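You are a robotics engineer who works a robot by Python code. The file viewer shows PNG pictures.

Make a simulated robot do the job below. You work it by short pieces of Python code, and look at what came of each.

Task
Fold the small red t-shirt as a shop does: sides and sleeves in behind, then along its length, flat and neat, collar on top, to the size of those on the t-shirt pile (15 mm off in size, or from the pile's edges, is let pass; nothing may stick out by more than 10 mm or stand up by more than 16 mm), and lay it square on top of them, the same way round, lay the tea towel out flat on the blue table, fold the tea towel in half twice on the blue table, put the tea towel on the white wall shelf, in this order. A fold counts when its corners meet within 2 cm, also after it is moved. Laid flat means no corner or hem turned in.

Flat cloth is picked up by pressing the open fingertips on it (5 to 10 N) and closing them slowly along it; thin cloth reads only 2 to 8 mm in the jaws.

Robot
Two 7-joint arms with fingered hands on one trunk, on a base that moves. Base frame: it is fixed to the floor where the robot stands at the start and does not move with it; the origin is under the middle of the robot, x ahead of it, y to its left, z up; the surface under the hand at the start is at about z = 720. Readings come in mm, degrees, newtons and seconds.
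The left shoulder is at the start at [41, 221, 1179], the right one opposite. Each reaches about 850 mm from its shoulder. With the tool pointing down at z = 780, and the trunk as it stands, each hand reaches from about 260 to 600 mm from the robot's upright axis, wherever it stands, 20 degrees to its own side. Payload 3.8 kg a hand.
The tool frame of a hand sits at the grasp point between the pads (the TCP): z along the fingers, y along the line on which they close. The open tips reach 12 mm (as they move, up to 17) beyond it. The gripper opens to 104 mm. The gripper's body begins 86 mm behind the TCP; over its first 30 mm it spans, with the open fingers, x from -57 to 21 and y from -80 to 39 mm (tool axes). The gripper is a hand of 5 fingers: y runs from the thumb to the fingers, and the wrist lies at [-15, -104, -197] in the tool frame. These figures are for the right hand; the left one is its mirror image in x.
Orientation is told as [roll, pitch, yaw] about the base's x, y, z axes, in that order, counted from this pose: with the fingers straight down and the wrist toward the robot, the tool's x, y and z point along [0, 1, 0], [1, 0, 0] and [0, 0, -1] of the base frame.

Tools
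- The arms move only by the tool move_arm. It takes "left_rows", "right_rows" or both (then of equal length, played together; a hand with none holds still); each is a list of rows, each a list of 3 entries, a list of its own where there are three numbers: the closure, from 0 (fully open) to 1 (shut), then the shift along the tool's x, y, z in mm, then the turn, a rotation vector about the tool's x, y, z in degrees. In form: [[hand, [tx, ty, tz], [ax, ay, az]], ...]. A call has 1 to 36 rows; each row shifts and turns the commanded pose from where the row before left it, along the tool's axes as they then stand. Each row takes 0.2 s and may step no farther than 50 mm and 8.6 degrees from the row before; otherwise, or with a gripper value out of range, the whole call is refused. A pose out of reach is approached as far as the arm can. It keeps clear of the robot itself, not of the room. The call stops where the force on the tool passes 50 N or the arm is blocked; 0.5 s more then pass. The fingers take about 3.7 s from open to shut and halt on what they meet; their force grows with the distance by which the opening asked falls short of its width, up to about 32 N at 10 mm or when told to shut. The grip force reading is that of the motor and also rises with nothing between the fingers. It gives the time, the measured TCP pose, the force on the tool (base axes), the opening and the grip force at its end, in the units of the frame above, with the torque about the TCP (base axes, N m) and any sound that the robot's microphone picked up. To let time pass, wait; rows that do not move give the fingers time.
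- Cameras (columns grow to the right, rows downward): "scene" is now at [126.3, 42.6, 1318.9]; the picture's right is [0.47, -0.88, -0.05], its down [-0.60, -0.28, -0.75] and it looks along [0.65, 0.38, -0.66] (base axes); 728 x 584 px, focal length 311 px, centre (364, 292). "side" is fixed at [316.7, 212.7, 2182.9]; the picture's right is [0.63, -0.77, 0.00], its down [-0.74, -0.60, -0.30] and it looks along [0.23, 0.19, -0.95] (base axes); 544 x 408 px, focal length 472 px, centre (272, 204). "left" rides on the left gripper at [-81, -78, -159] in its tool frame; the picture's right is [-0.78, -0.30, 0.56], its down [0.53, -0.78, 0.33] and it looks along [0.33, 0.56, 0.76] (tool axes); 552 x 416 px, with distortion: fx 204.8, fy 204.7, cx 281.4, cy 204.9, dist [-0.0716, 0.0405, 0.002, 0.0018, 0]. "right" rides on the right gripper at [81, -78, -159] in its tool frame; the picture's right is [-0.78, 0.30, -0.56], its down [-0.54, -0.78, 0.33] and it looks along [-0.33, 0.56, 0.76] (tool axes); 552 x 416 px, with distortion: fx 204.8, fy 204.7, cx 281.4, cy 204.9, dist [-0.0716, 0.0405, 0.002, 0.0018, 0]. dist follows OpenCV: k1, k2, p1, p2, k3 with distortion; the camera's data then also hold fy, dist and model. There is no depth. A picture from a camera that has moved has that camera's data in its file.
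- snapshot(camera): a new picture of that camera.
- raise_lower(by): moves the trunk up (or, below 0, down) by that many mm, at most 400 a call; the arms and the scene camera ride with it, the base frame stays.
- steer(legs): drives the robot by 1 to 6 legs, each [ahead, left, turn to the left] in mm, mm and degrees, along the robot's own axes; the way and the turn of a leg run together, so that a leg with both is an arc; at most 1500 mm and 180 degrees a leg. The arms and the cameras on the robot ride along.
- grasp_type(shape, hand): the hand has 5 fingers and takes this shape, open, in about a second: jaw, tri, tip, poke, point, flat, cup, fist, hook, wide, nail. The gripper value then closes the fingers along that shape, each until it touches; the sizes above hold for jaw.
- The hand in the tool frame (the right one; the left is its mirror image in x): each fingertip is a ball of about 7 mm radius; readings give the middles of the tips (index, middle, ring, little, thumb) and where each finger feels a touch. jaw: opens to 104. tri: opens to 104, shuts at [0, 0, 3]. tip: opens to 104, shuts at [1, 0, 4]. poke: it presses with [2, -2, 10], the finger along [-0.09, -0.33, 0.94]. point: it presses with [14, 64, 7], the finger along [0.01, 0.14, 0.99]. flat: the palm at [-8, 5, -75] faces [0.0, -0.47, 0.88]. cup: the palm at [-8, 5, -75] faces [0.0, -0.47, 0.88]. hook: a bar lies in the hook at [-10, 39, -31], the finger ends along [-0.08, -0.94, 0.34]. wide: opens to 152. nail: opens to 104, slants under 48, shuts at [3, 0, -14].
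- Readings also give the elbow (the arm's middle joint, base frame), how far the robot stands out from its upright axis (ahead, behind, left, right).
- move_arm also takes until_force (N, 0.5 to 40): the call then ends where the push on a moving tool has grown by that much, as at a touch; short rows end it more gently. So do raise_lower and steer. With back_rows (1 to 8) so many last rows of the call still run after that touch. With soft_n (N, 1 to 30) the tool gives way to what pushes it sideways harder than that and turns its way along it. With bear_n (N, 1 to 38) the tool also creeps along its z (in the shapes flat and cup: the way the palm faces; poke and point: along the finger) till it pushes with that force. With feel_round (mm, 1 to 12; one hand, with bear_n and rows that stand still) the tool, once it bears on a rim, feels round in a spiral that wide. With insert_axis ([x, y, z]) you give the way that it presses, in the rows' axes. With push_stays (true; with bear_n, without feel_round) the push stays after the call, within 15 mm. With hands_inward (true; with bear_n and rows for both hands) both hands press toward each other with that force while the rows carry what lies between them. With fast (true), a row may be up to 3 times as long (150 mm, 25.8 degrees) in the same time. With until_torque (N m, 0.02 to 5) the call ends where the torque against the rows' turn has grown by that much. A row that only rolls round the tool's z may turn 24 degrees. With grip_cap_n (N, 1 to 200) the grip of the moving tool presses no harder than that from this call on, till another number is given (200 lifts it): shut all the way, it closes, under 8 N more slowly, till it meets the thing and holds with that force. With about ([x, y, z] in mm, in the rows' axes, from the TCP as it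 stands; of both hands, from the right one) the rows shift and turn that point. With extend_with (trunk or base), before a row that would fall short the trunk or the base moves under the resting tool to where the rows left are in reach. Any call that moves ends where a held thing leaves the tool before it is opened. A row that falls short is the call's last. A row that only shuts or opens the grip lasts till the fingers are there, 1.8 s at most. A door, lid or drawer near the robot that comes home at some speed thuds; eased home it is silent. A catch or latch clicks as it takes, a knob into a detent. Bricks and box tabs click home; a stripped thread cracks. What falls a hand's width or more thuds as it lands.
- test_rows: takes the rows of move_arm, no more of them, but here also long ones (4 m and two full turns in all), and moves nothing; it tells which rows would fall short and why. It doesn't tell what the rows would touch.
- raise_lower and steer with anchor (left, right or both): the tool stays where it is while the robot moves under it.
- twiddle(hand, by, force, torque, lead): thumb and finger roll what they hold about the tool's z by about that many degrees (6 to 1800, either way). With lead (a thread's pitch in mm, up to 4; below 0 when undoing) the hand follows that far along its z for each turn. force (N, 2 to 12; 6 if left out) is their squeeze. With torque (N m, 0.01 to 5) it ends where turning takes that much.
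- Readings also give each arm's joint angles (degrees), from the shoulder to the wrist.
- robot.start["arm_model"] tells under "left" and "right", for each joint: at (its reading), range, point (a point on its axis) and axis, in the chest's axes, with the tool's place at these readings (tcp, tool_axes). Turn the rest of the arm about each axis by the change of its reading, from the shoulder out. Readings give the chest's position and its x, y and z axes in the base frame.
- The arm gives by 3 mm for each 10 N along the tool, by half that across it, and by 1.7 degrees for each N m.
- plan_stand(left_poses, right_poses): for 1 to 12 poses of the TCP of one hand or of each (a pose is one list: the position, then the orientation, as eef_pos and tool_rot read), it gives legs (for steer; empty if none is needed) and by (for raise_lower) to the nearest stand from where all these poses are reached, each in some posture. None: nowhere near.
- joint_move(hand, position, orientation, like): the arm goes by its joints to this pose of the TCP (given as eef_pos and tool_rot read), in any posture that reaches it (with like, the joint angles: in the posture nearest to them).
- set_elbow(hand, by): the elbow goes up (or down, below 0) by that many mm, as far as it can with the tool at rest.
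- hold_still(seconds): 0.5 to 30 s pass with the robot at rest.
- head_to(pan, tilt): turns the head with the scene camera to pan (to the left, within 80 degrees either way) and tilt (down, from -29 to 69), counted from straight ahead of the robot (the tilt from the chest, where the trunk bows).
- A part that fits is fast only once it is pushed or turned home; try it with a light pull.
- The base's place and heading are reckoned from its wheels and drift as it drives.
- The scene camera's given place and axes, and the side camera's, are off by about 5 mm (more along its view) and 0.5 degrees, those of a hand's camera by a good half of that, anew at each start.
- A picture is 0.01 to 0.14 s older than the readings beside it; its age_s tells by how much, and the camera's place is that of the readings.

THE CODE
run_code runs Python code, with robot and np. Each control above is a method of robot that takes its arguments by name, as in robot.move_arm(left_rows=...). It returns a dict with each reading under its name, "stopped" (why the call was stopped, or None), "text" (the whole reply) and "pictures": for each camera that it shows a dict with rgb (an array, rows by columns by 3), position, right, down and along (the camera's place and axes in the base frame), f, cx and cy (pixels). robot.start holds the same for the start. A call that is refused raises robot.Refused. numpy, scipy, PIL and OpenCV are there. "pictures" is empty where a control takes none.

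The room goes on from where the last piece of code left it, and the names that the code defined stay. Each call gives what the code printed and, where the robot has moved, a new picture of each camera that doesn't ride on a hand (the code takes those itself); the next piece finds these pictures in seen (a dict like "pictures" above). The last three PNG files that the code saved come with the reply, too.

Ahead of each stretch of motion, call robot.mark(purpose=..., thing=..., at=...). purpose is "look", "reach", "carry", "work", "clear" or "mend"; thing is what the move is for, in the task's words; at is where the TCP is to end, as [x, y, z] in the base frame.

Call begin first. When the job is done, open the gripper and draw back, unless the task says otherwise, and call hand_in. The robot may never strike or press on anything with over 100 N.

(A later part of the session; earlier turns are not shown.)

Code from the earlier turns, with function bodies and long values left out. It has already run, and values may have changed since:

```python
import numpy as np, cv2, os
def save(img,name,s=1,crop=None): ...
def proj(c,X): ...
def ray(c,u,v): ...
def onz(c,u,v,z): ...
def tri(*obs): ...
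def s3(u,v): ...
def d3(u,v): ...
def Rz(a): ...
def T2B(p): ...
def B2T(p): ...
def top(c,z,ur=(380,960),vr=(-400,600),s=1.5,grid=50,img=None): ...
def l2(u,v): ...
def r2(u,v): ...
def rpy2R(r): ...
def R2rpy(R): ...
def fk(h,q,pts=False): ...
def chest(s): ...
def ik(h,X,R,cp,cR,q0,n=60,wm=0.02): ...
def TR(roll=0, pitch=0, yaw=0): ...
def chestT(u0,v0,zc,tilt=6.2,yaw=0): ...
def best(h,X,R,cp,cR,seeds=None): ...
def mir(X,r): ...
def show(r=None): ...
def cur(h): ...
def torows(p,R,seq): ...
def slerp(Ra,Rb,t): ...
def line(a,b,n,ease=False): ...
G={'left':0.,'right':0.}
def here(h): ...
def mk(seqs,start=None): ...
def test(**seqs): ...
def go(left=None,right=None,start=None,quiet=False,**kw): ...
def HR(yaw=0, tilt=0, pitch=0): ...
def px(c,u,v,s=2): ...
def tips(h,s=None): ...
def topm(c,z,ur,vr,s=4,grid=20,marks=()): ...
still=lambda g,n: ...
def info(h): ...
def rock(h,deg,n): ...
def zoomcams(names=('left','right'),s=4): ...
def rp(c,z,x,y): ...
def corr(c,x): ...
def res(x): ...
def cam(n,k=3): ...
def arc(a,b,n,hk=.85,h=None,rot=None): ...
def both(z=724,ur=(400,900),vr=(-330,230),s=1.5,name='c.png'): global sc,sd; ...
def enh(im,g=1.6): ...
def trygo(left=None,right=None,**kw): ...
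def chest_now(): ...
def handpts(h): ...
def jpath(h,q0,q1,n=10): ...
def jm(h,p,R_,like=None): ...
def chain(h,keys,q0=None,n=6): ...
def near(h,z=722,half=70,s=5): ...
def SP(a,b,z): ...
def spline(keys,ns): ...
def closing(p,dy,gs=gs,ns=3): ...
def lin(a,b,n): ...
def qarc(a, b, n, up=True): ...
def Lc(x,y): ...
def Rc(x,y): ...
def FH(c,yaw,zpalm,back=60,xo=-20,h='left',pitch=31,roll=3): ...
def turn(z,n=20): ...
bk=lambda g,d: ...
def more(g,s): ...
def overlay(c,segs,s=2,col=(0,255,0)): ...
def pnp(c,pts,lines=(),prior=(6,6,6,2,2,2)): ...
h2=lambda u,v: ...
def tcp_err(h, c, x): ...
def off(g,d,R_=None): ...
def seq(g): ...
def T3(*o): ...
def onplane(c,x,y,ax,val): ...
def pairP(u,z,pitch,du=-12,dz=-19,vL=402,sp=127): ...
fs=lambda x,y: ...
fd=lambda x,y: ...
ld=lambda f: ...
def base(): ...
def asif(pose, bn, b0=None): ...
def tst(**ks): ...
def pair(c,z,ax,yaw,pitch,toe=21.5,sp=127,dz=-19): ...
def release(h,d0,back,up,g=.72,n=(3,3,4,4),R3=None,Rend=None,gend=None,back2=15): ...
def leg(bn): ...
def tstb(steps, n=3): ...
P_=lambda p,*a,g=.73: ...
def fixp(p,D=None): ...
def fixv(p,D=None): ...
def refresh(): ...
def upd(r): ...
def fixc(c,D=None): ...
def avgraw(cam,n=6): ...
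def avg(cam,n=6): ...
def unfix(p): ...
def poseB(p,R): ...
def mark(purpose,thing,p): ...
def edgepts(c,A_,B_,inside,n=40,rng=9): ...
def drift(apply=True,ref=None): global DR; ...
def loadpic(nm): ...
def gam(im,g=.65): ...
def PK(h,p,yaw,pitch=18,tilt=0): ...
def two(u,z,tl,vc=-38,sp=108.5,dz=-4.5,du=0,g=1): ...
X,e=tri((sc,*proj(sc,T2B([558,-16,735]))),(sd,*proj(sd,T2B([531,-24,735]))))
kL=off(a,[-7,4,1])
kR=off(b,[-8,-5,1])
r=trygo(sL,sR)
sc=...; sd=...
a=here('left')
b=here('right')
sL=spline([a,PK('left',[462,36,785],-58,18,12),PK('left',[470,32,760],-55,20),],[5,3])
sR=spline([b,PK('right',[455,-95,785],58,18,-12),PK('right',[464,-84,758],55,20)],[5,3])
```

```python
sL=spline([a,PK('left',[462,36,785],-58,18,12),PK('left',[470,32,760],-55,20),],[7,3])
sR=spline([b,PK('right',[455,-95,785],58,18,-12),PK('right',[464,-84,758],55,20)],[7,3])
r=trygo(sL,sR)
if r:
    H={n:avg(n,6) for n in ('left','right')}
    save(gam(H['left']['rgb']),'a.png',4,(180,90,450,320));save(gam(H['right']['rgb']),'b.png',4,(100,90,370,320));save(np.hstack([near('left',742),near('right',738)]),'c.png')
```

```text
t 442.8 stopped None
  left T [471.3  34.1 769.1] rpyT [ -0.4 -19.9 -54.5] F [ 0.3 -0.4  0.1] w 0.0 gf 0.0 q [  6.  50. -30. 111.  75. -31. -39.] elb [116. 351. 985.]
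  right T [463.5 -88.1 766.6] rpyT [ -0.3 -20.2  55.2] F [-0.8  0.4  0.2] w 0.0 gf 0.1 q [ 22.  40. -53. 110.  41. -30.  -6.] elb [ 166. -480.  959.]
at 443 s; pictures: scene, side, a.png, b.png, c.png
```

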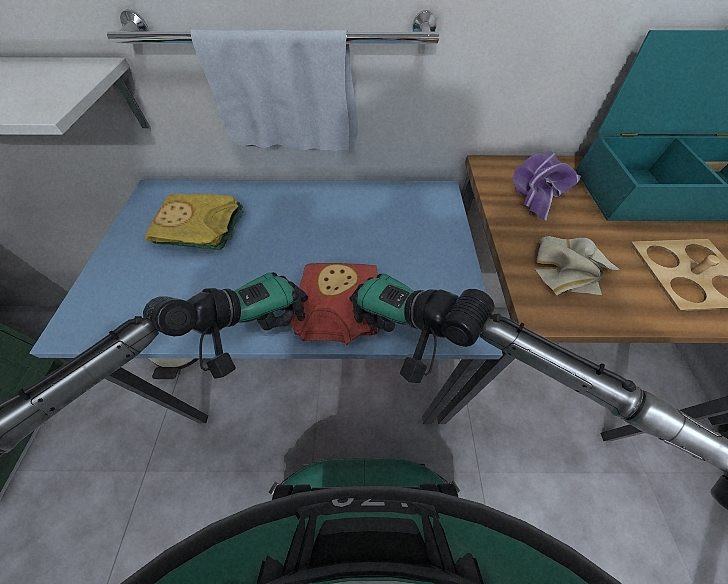

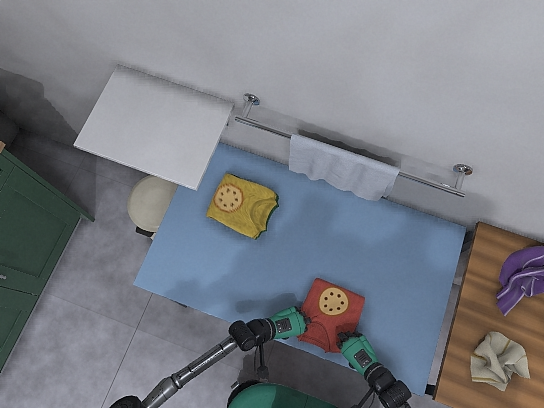

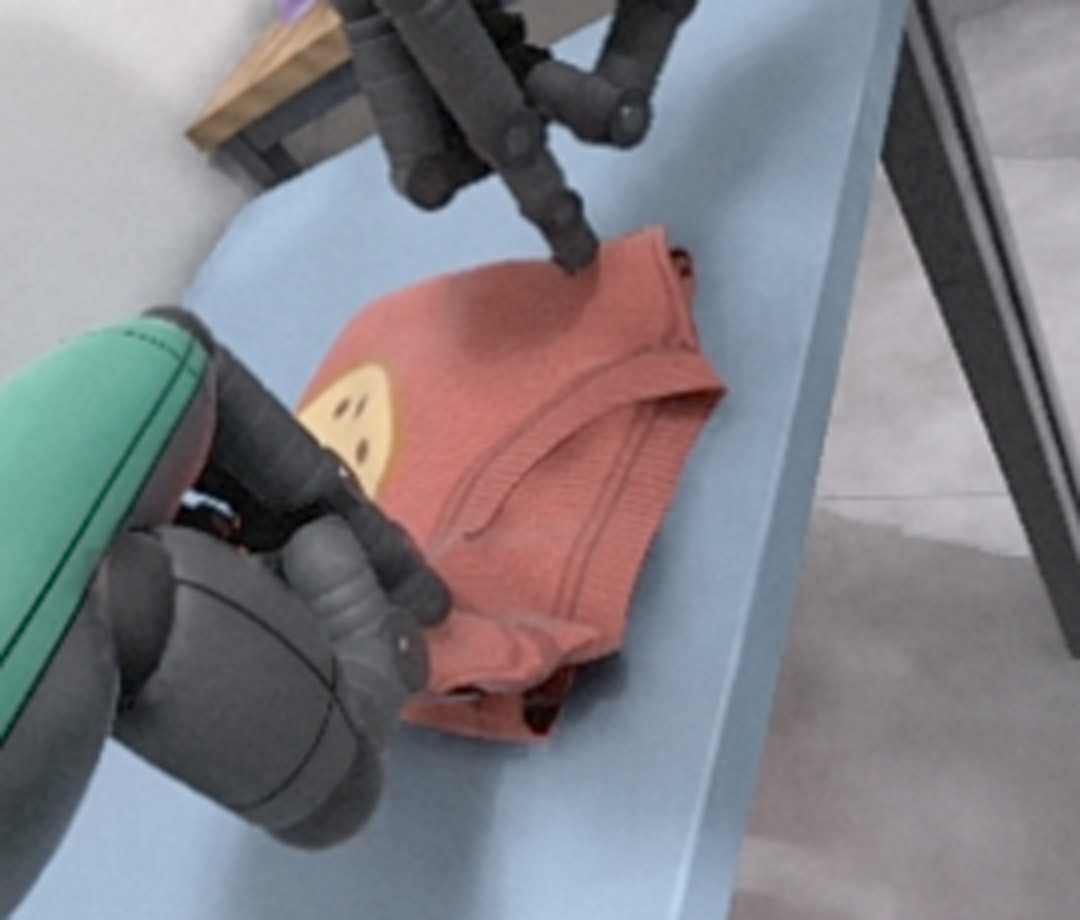

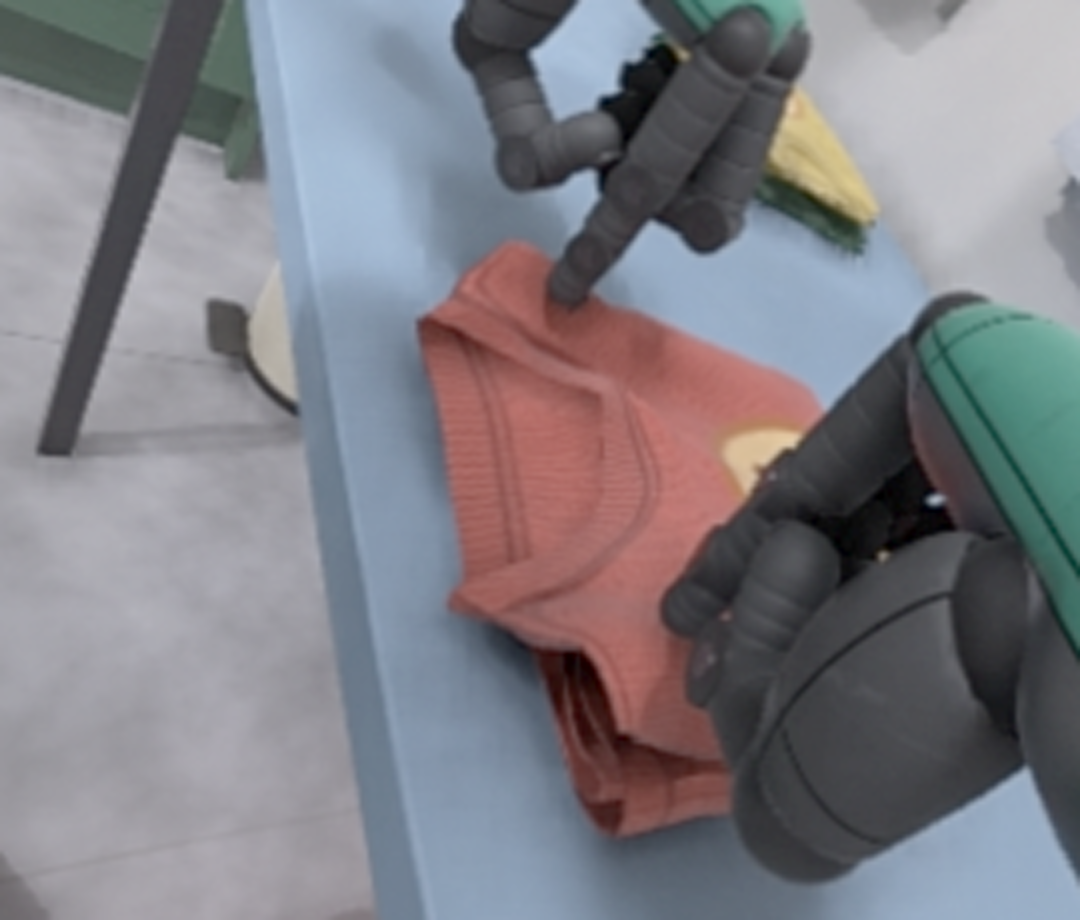

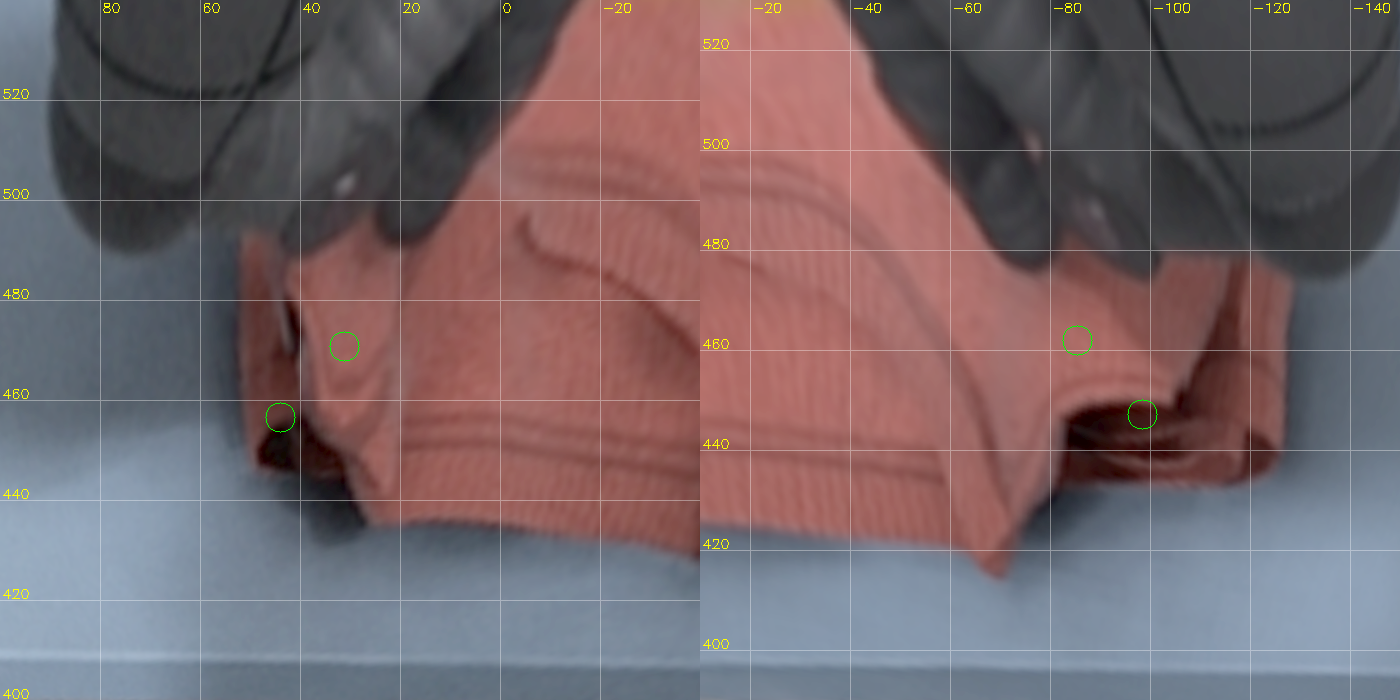

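```python
r=go(lin(here('left'),PK('left',[467,31,736],-55,20),4),lin(here('right'),PK('right',[460,-86,729],55,20),4),quiet=True)
a=here('left');b=here('right')
r=go([a]*3+line(a,off(a,[0,6,0]),8,True),[b]*3+line(b,off(b,[-2,-24,0]),8,True),bear_n=3,quiet=True);info('left');info('right')
a=here('left');b=here('right')
r=trygo(spline([a,off(a,[0,0,18]),PK('left',[512,28,768],-55,20)],[2,4]),spline([b,off(b,[0,0,18]),PK('right',[505,-105,765],50,20)],[2,4]))
H={n:avg(n,6) for n in ('left','right')};sc=cam('scene',8);sd=cam('side',8)
save(gam(H['left']['rgb']),'a.png',4,(200,90,470,340));save(gam(H['right']['rgb']),'b.png',4,(80,90,350,340))
save(np.hstack([enh(top(c,735,(400,660),(-150,80),3.5,20),1.3) for c in (sc,sd)]),'c.png')
```

```text
left Ftool [-0.8  2.8 -2.1] Mtool [ 0.066 -0.01  -0.004] tips [[-1.8, 1.6, 3.6], [-6.6, -2.8, -40.7]] tipz [736.1 776.1] touch None
  right Ftool [ 1.   1.9 -1.7] Mtool [ 0.043 -0.051  0.045] tips [[2.6, 1.2, 3.6], [7.2, -3.8, -41.4]] tipz [728.9 769.5] touch None
t 449.3 stopped None
  left T [511.7  32.2 777.3] rpyT [  0.1 -19.8 -54.9] F [ 0.3 -0.4  0.3] w 0.0 gf 0.0 q [ 14.  46. -32. 105.  76. -35. -40.] elb [144. 335. 975.]
  right T [ 504.9 -109.   773. ] rpyT [  0.3 -19.8  49.9] F [-0.8  0.3  0.4] w 0.0 gf 0.1 q [ 25.  40. -51. 106.  43. -30.  -3.] elb [ 179. -477.  962.]
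at 449 s; pictures: scene, side, a.png, b.png, c.png
```

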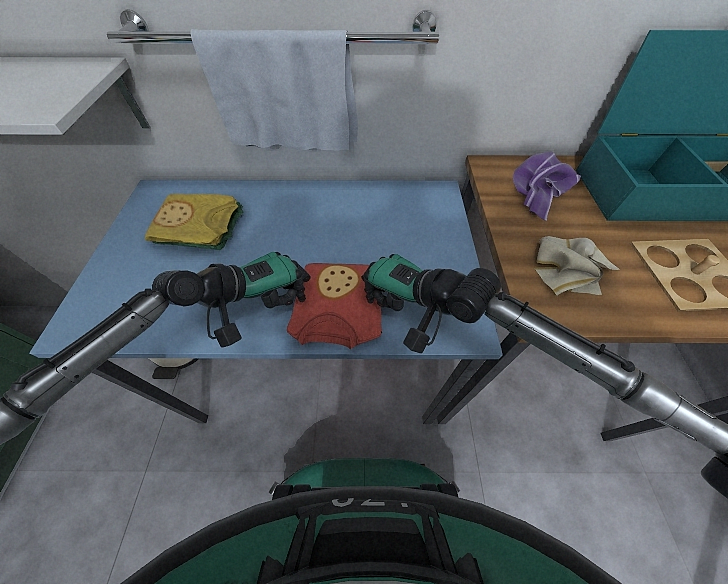

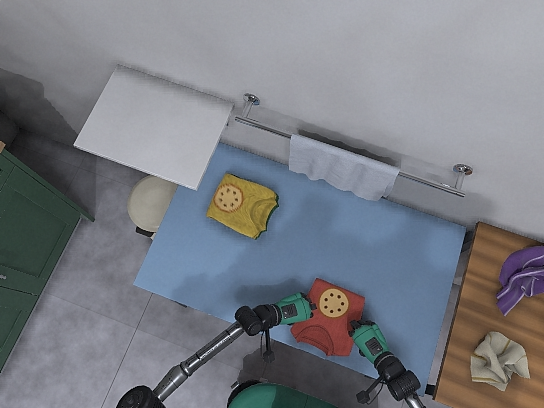

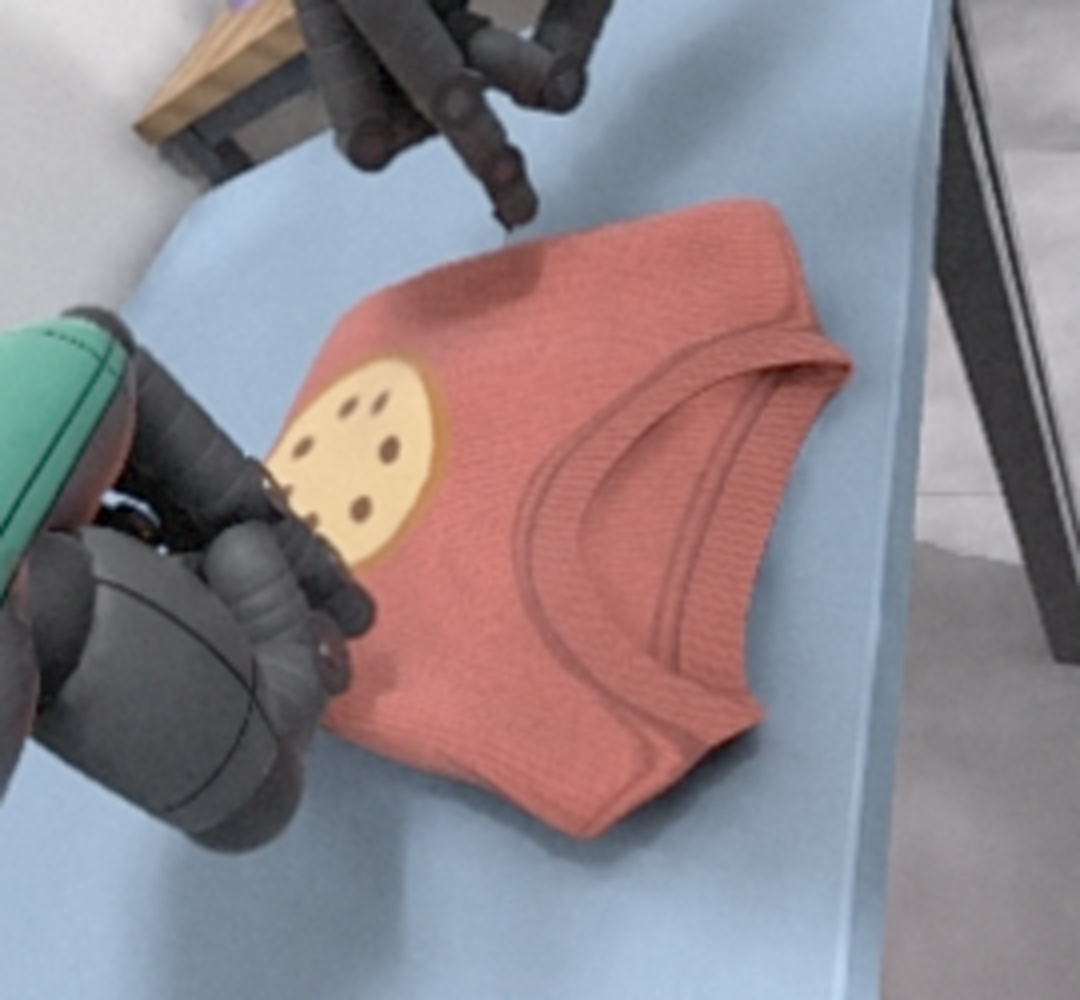

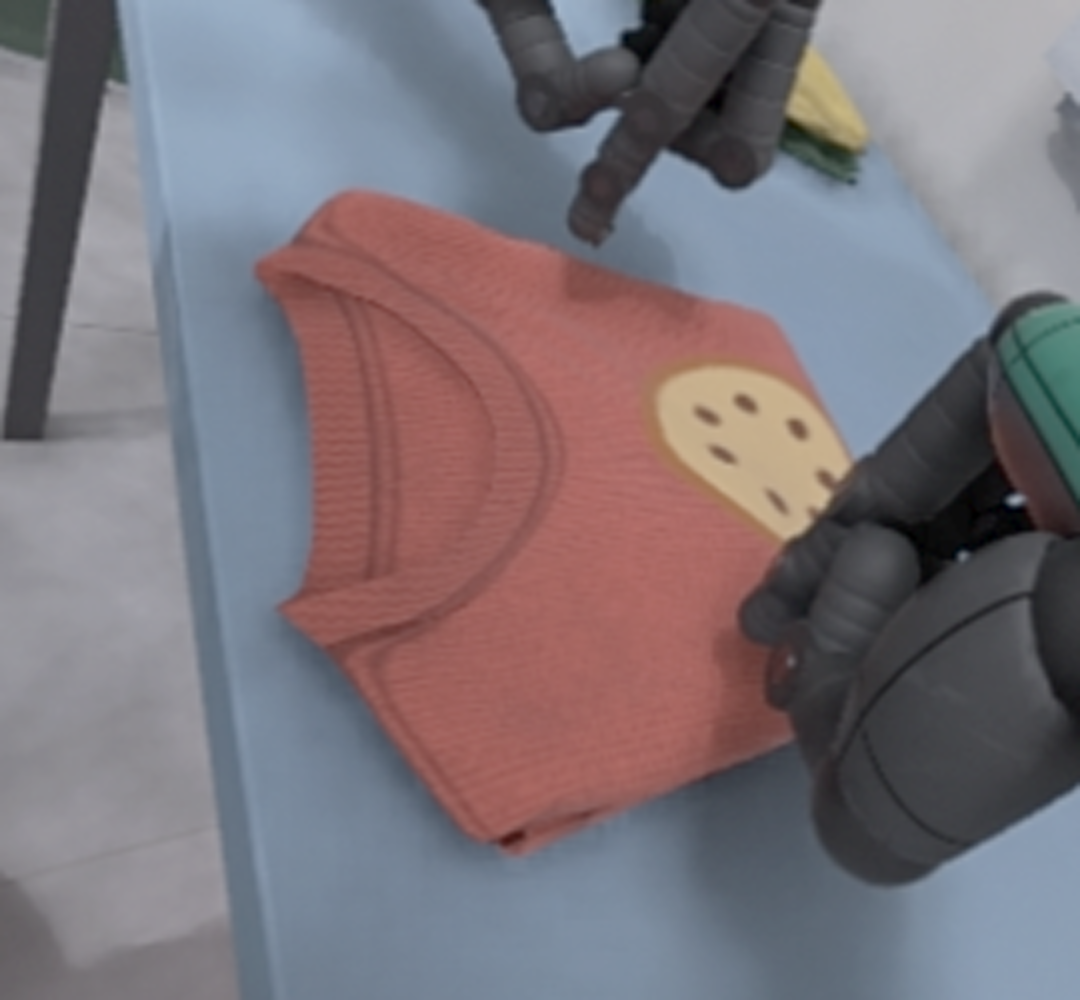

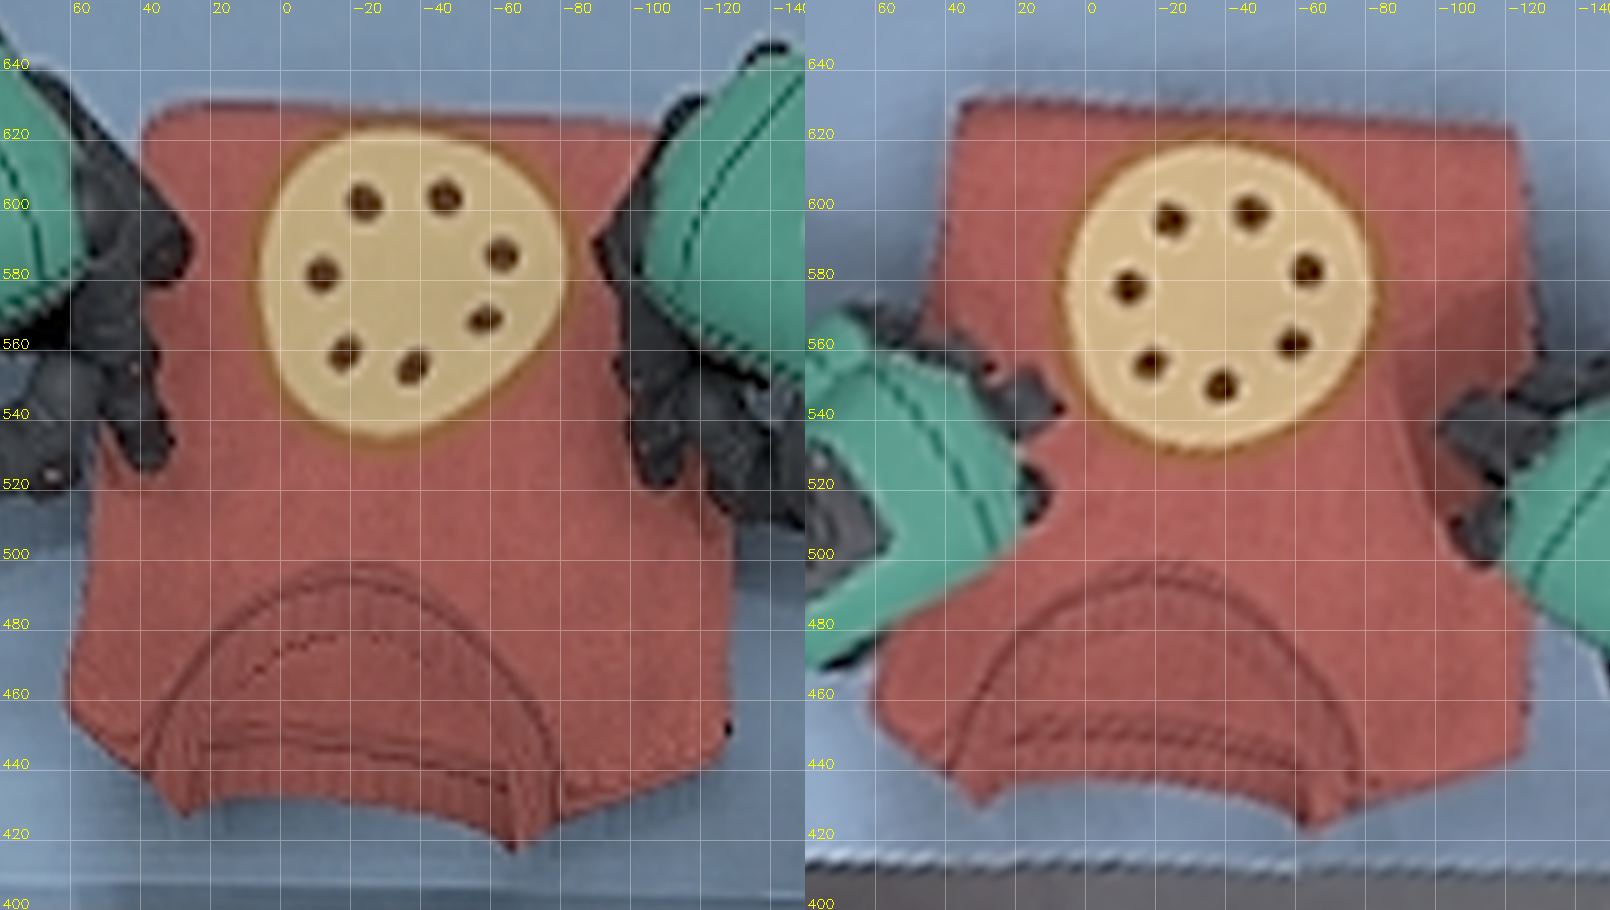

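```python
mark('mend','small red t-shirt: ease the shoulders in',[468,38,736])
r=trygo(spline([here('left'),PK('left',[476,48,758],-55,20),PK('left',[472,50,731],-55,20)],[3,3]),spline([here('right'),PK('right',[465,-119,755],52,20),PK('right',[460,-121,725],52,20)],[3,3]),quiet=True)
a=here('left');b=here('right')
r=go([a]*3+line(a,off(a,[2,-13,0]),7,True),[b]*3+line(b,off(b,[3,7,0]),7,True),bear_n=2,quiet=True);info('left');info('right')
a=here('left');b=here('right')
r=trygo(spline([a,off(a,[0,0,18]),PK('left',[512,28,768],-55,20)],[2,4]),spline([b,off(b,[0,0,18]),PK('right',[505,-105,765],50,20)],[2,4]))
H={n:avg(n,6) for n in ('left','right')};sc=cam('scene',8);sd=cam('side',8)
save(gam(H['left']['rgb']),'a.png',4,(200,90,470,340));save(gam(H['right']['rgb']),'b.png',4,(80,90,350,340))
save(np.hstack([enh(top(c,735,(400,660),(-150,80),3.5,20),1.3) for c in (sc,sd)]),'c.png')
```

```text
left Ftool [ 0.5  1.  -1.8] Mtool [ 0.033 -0.019 -0.017] tips [[-1.9, 1.4, 3.7], [-6.2, -3.0, -41.3]] tipz [734.2 775. ] touch None
  right Ftool [ 0.6  0.3 -1.1] Mtool [-0.001 -0.093  0.073] tips [[2.6, 4.6, 3.9], [7.2, -3.8, -41.4]] tipz [730.2 770. ] touch None
t 455.2 stopped None
  left T [512.   30.9 777.5] rpyT [ -0.3 -20.2 -54.9] F [ 0.2 -0.7  0.3] w 0.0 gf 0.1 q [ 14.  46. -32. 104.  77. -35. -41.] elb [145. 334. 974.]
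  right T [ 504.  -110.9  774.3] rpyT [ -0.1 -20.   50.4] F [-0.5  0.2  0.7] w 0.0 gf 0.0 q [ 25.  40. -51. 106.  43. -30.  -4.] elb [ 178. -479.  964.]
at 455 s; pictures: scene, side, a.png, b.png, c.png
```

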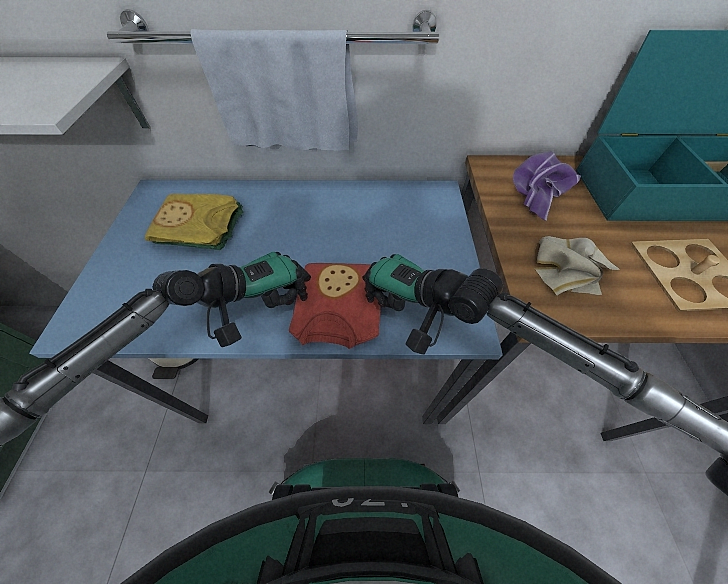

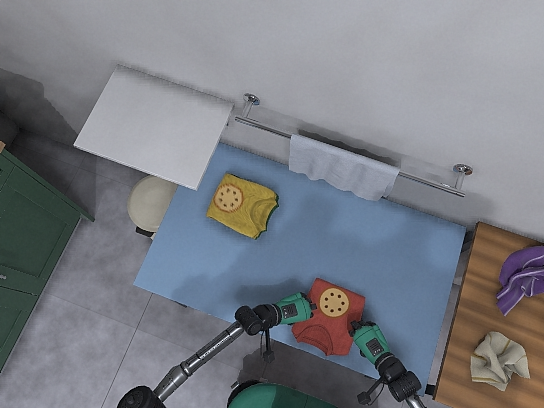

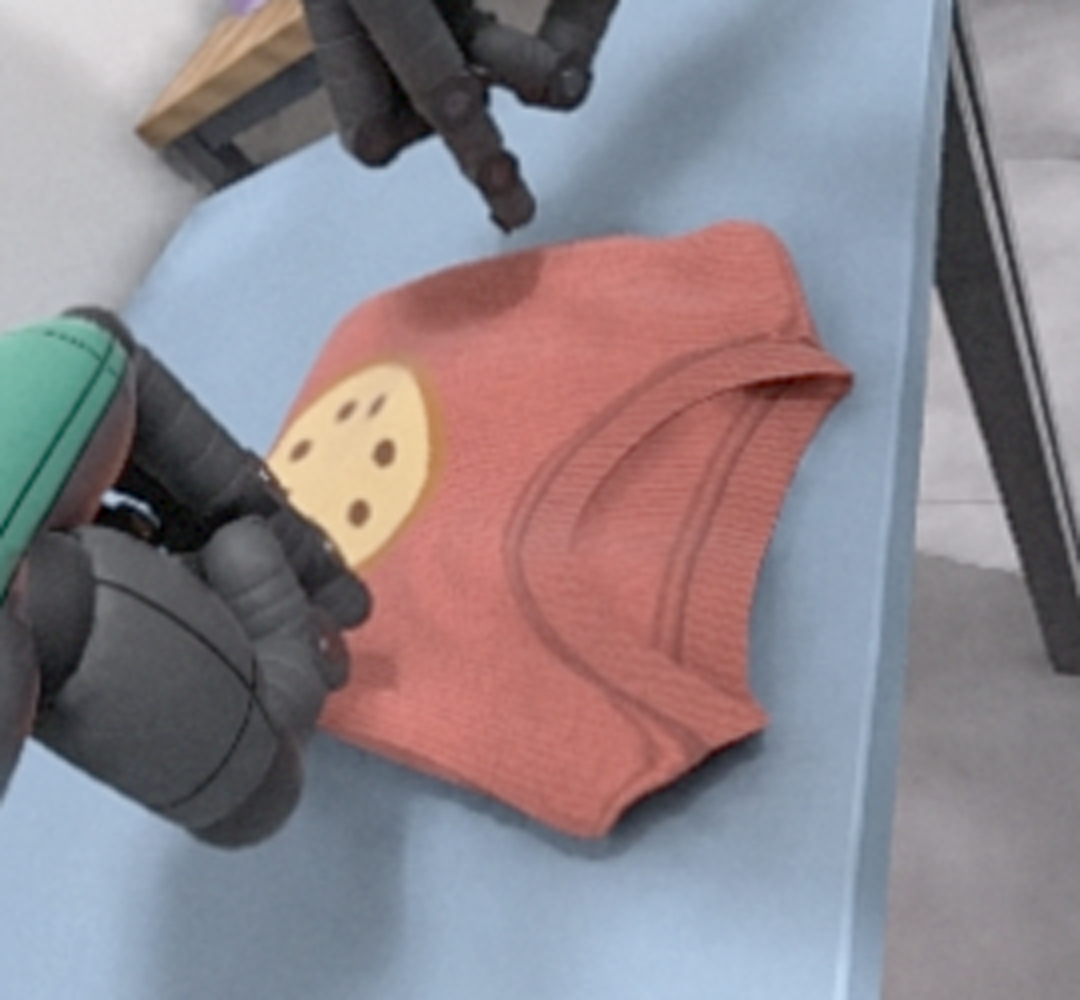

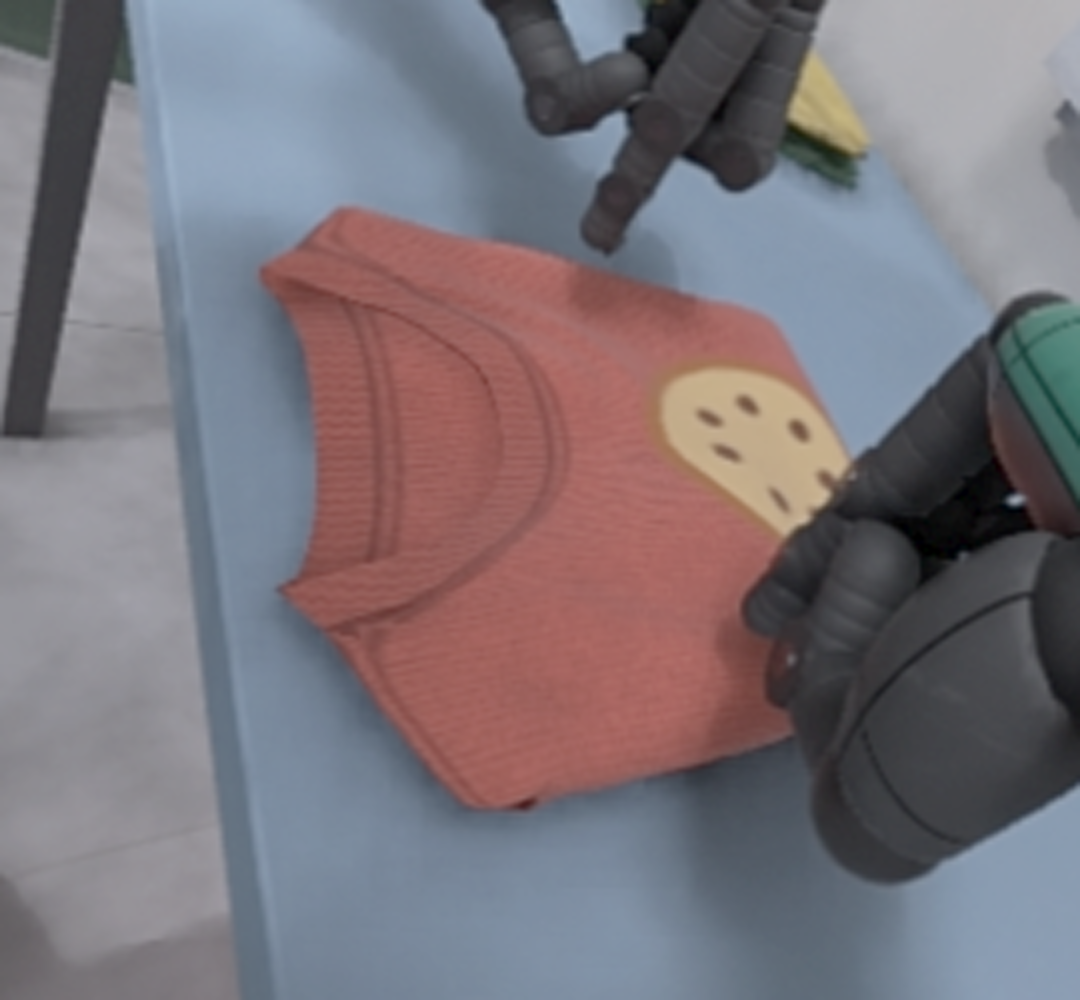

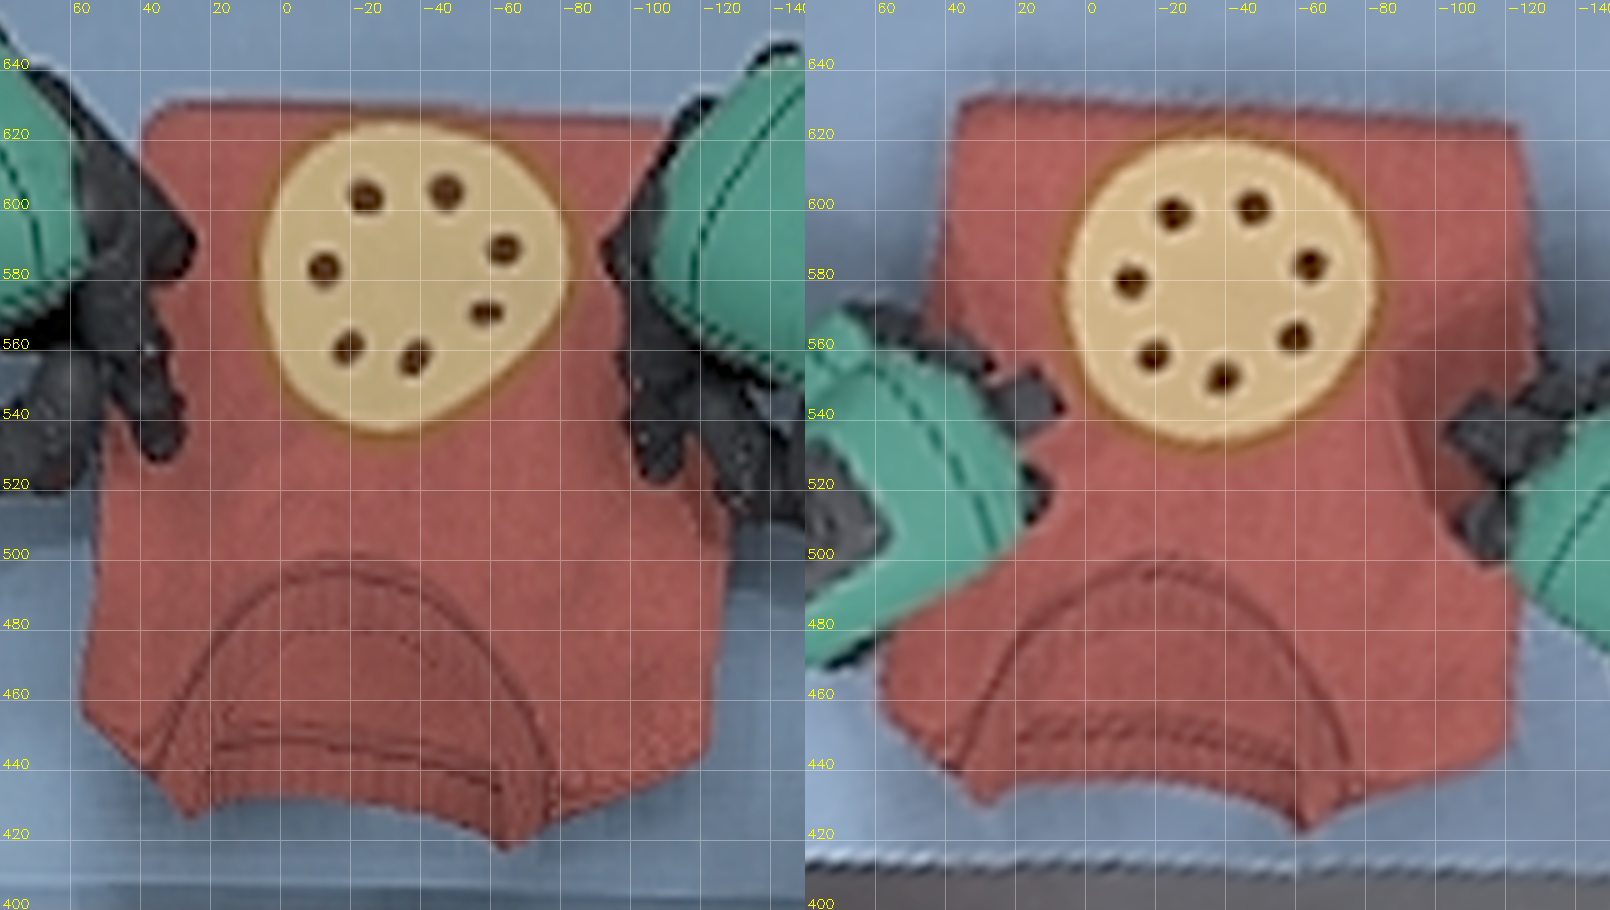

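```python
sc=cam('scene',16);sd=cam('side',16);H={n:avg(n,8) for n in ('left','right')}
def blob(c,p,z,r=7,s=5):
    im=top(c,z,(p[0]-r,p[0]+r),(p[1]-r,p[1]+r),s,0).astype(float)[...,1]
    w=np.clip(np.percentile(im,70)-im,0,None)**2;ys,xs=np.mgrid[:im.shape[0],:im.shape[1]]
    return np.array([p[0]+r-((w*ys).sum()/w.sum()+.5)/s,p[1]+r-((w*xs).sum()/w.sum()+.5)/s,z])
dots=[((604,-25),(599,-26)),((605,-48),(601,-48)),((589,-64),(584,-65)),((571,-59),(563,-60)),((557,-38),(552,-39)),((561,-20),(558,-20)),((583,-13),(579,-13))]
for p,q_ in dots:
    A_=blob(sc,p,735);B_=blob(sd,q_,735);X,e=tri((sc,*proj(sc,T2B(A_))),(sd,*proj(sd,T2B(B_))));print(B2T(X).round(1),e)
save(gam(H['right']['rgb']),'a.png',6,(130,120,330,320));save(gam(H['left']['rgb']),'b.png',6,(250,120,450,320))
save(np.hstack([enh(top(c,750,(660,880),(200,450),3.3,20),1.3) for c in (sc,sd)]),'c.png')
```

```text
[597.7 -25.2 742.1] [0.4, 0.4]
[599.6 -47.8 741.7] [0.4, 0.4]
[583.2 -64.  741.9] [0.4, 0.4]
[561.9 -59.2 746.9] [0.4, 0.4]
[550.6 -39.1 744.6] [0.4, 0.4]
[557.5 -19.7 739.1] [0.4, 0.4]
[578.7 -13.1 740.5] [0.4, 0.4]
at 455 s; pictures: a.png, b.png, c.png
```

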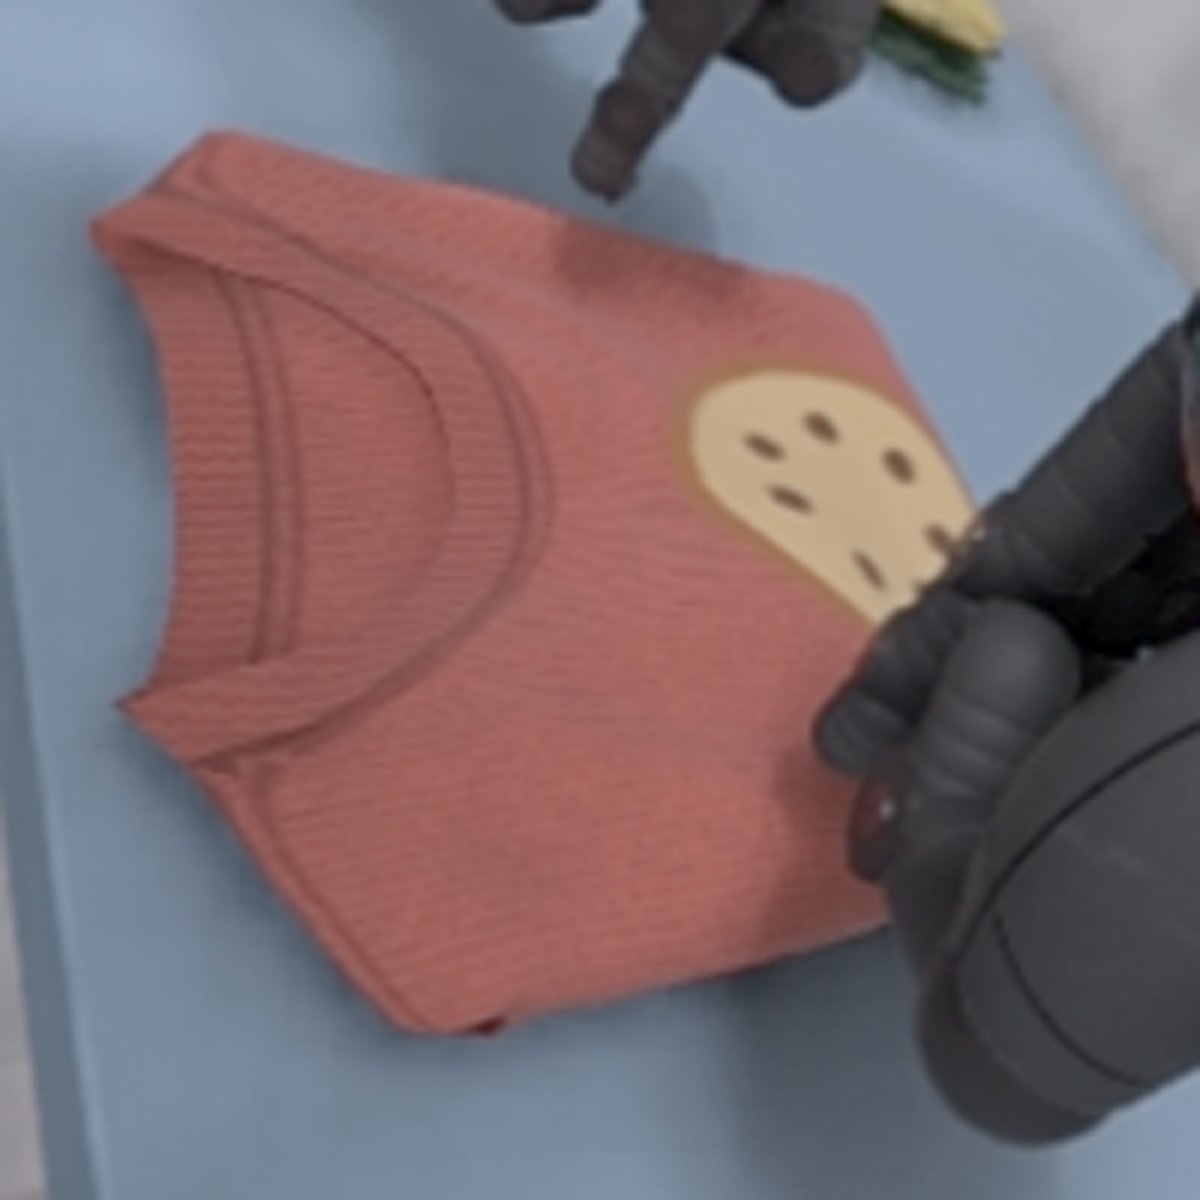

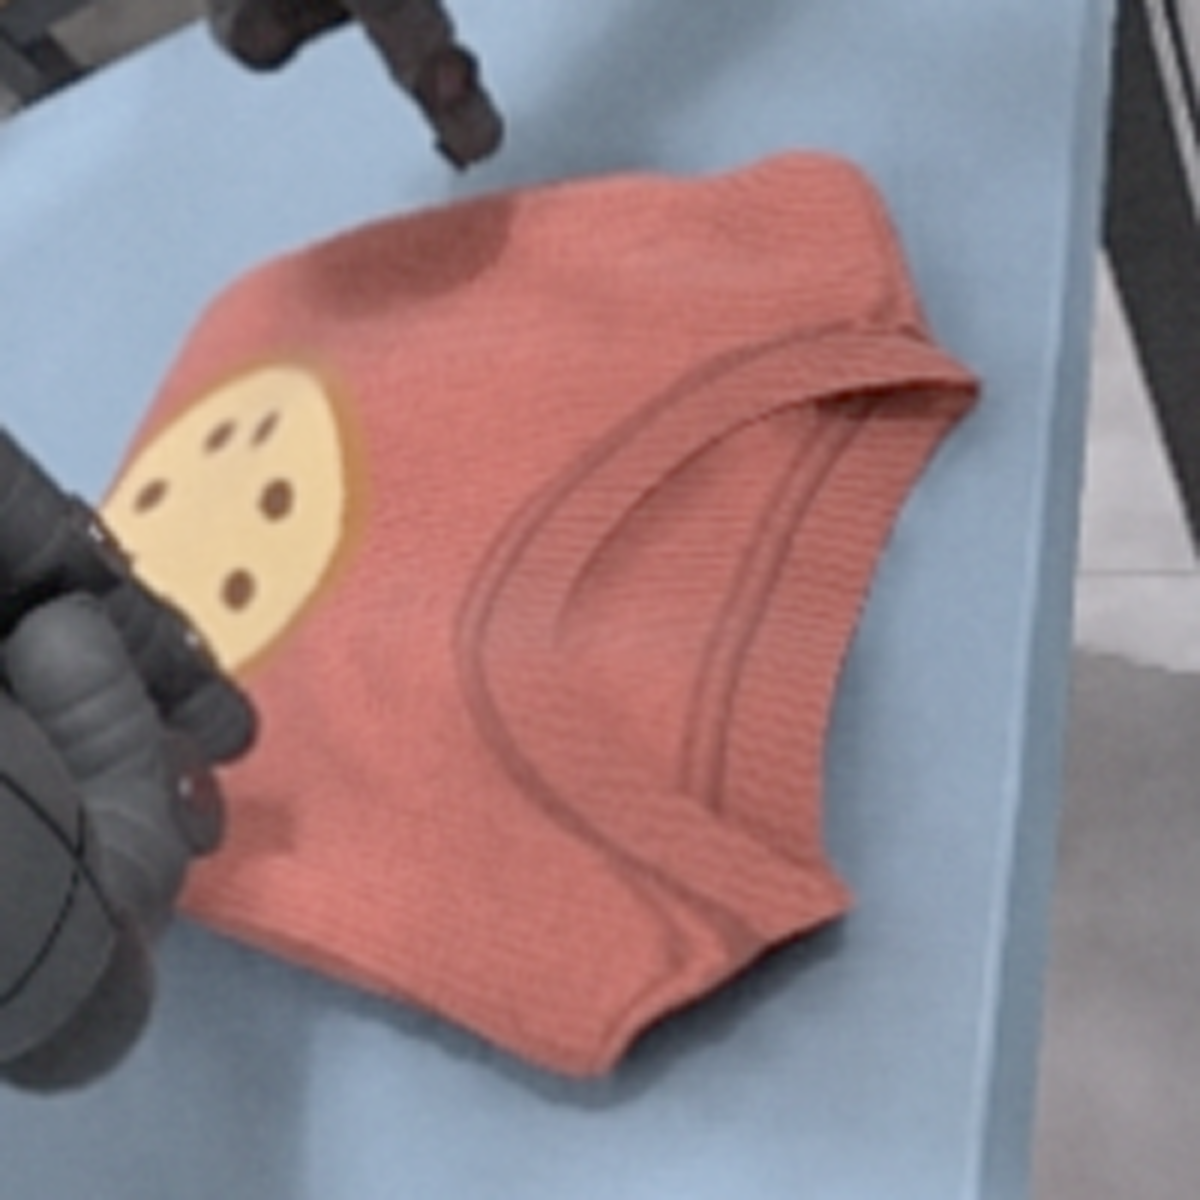

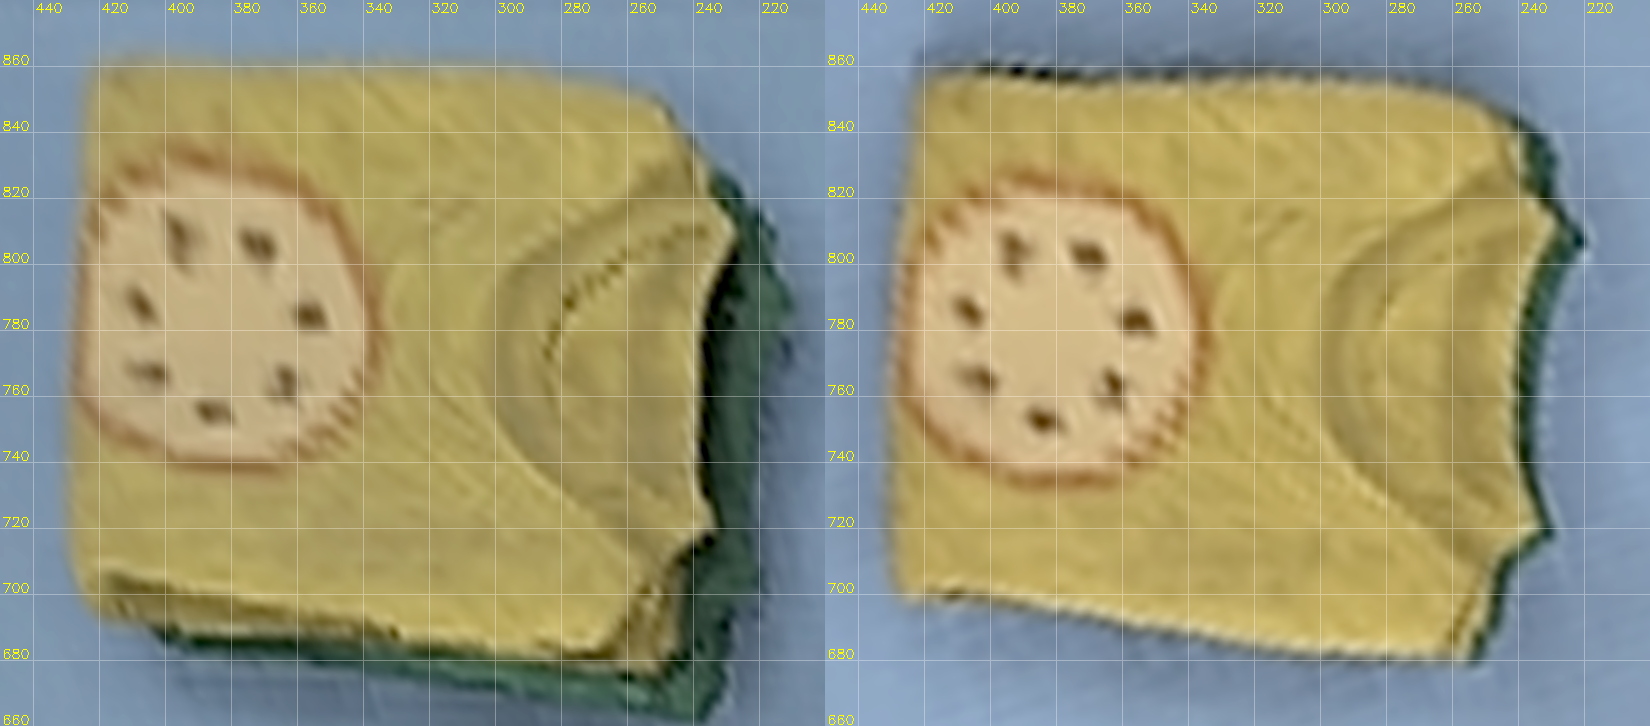

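```python
mark('carry','small red t-shirt: slide the collar end over the table edge',[436,-95,738])
r=trygo(spline([here('left'),PK('left',[521,24,752],-55,20),PK('left',[523,22,733],-55,20)],[2,3]),spline([here('right'),PK('right',[514,-103,750],50,20),PK('right',[516,-101,728],50,20)],[2,3]),quiet=True)
a=here('left');b=here('right')
r=trygo([a]*3+line(a,off(a,[-88,-3,0]),15,True),[b]*3+line(b,off(b,[-81,-3,0]),15,True),bear_n=3,quiet=True);info('left');info('right')
a=here('left');b=here('right')
r=trygo(spline([a,off(a,[0,0,18]),P_([440,85,810],-57,0,30,g=0)],[2,4]),spline([b,off(b,[0,0,18]),P_([440,-135,810],30,0,30,g=0)],[2,4]))
H={n:avg(n,6) for n in ('left','right')};sc=cam('scene',8);sd=cam('side',8)
save(gam(H['left']['rgb']),'a.png',4,(200,90,470,340));save(gam(H['right']['rgb']),'b.png',4,(80,90,350,340))
save(np.hstack([enh(top(c,730,(310,570),(-150,80),3.5,20),1.3) for c in (sc,sd)]),'c.png')
```

```text
left Ftool [ 0.9  2.6 -3.5] Mtool [ 0.046 -0.02  -0.007] tips [[-3.0, -0.2, 2.5], [-6.2, -3.0, -41.3]] tipz [735.9 776.1] touch None
  right Ftool [-0.1  1.6 -2.6] Mtool [-0.018 -0.072  0.059] tips [[1.7, 1.4, 3.0], [7.2, -3.8, -41.4]] tipz [727.8 767.6] touch None
t 462.7 stopped None
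  left T [439.4  85.8 809.4] rpyT [  0.1 -29.8 -57.2] F [ 0.3 -1.   0.1] w 0.0 gf 0.1 q [-15.  58. -10. 116. 114. -29. -75.] elb [  62.  381. 1024.]
  right T [ 439.6 -135.2  809.2] rpyT [  0.1 -30.   30. ] F [-1.   0.1  0.1] w 0.0 gf 0.0 q [-15.  28. -26. 127.   2. -29.  13.] elb [  15. -433.  926.]
at 463 s; pictures: scene, side, a.png, b.png, c.png
```

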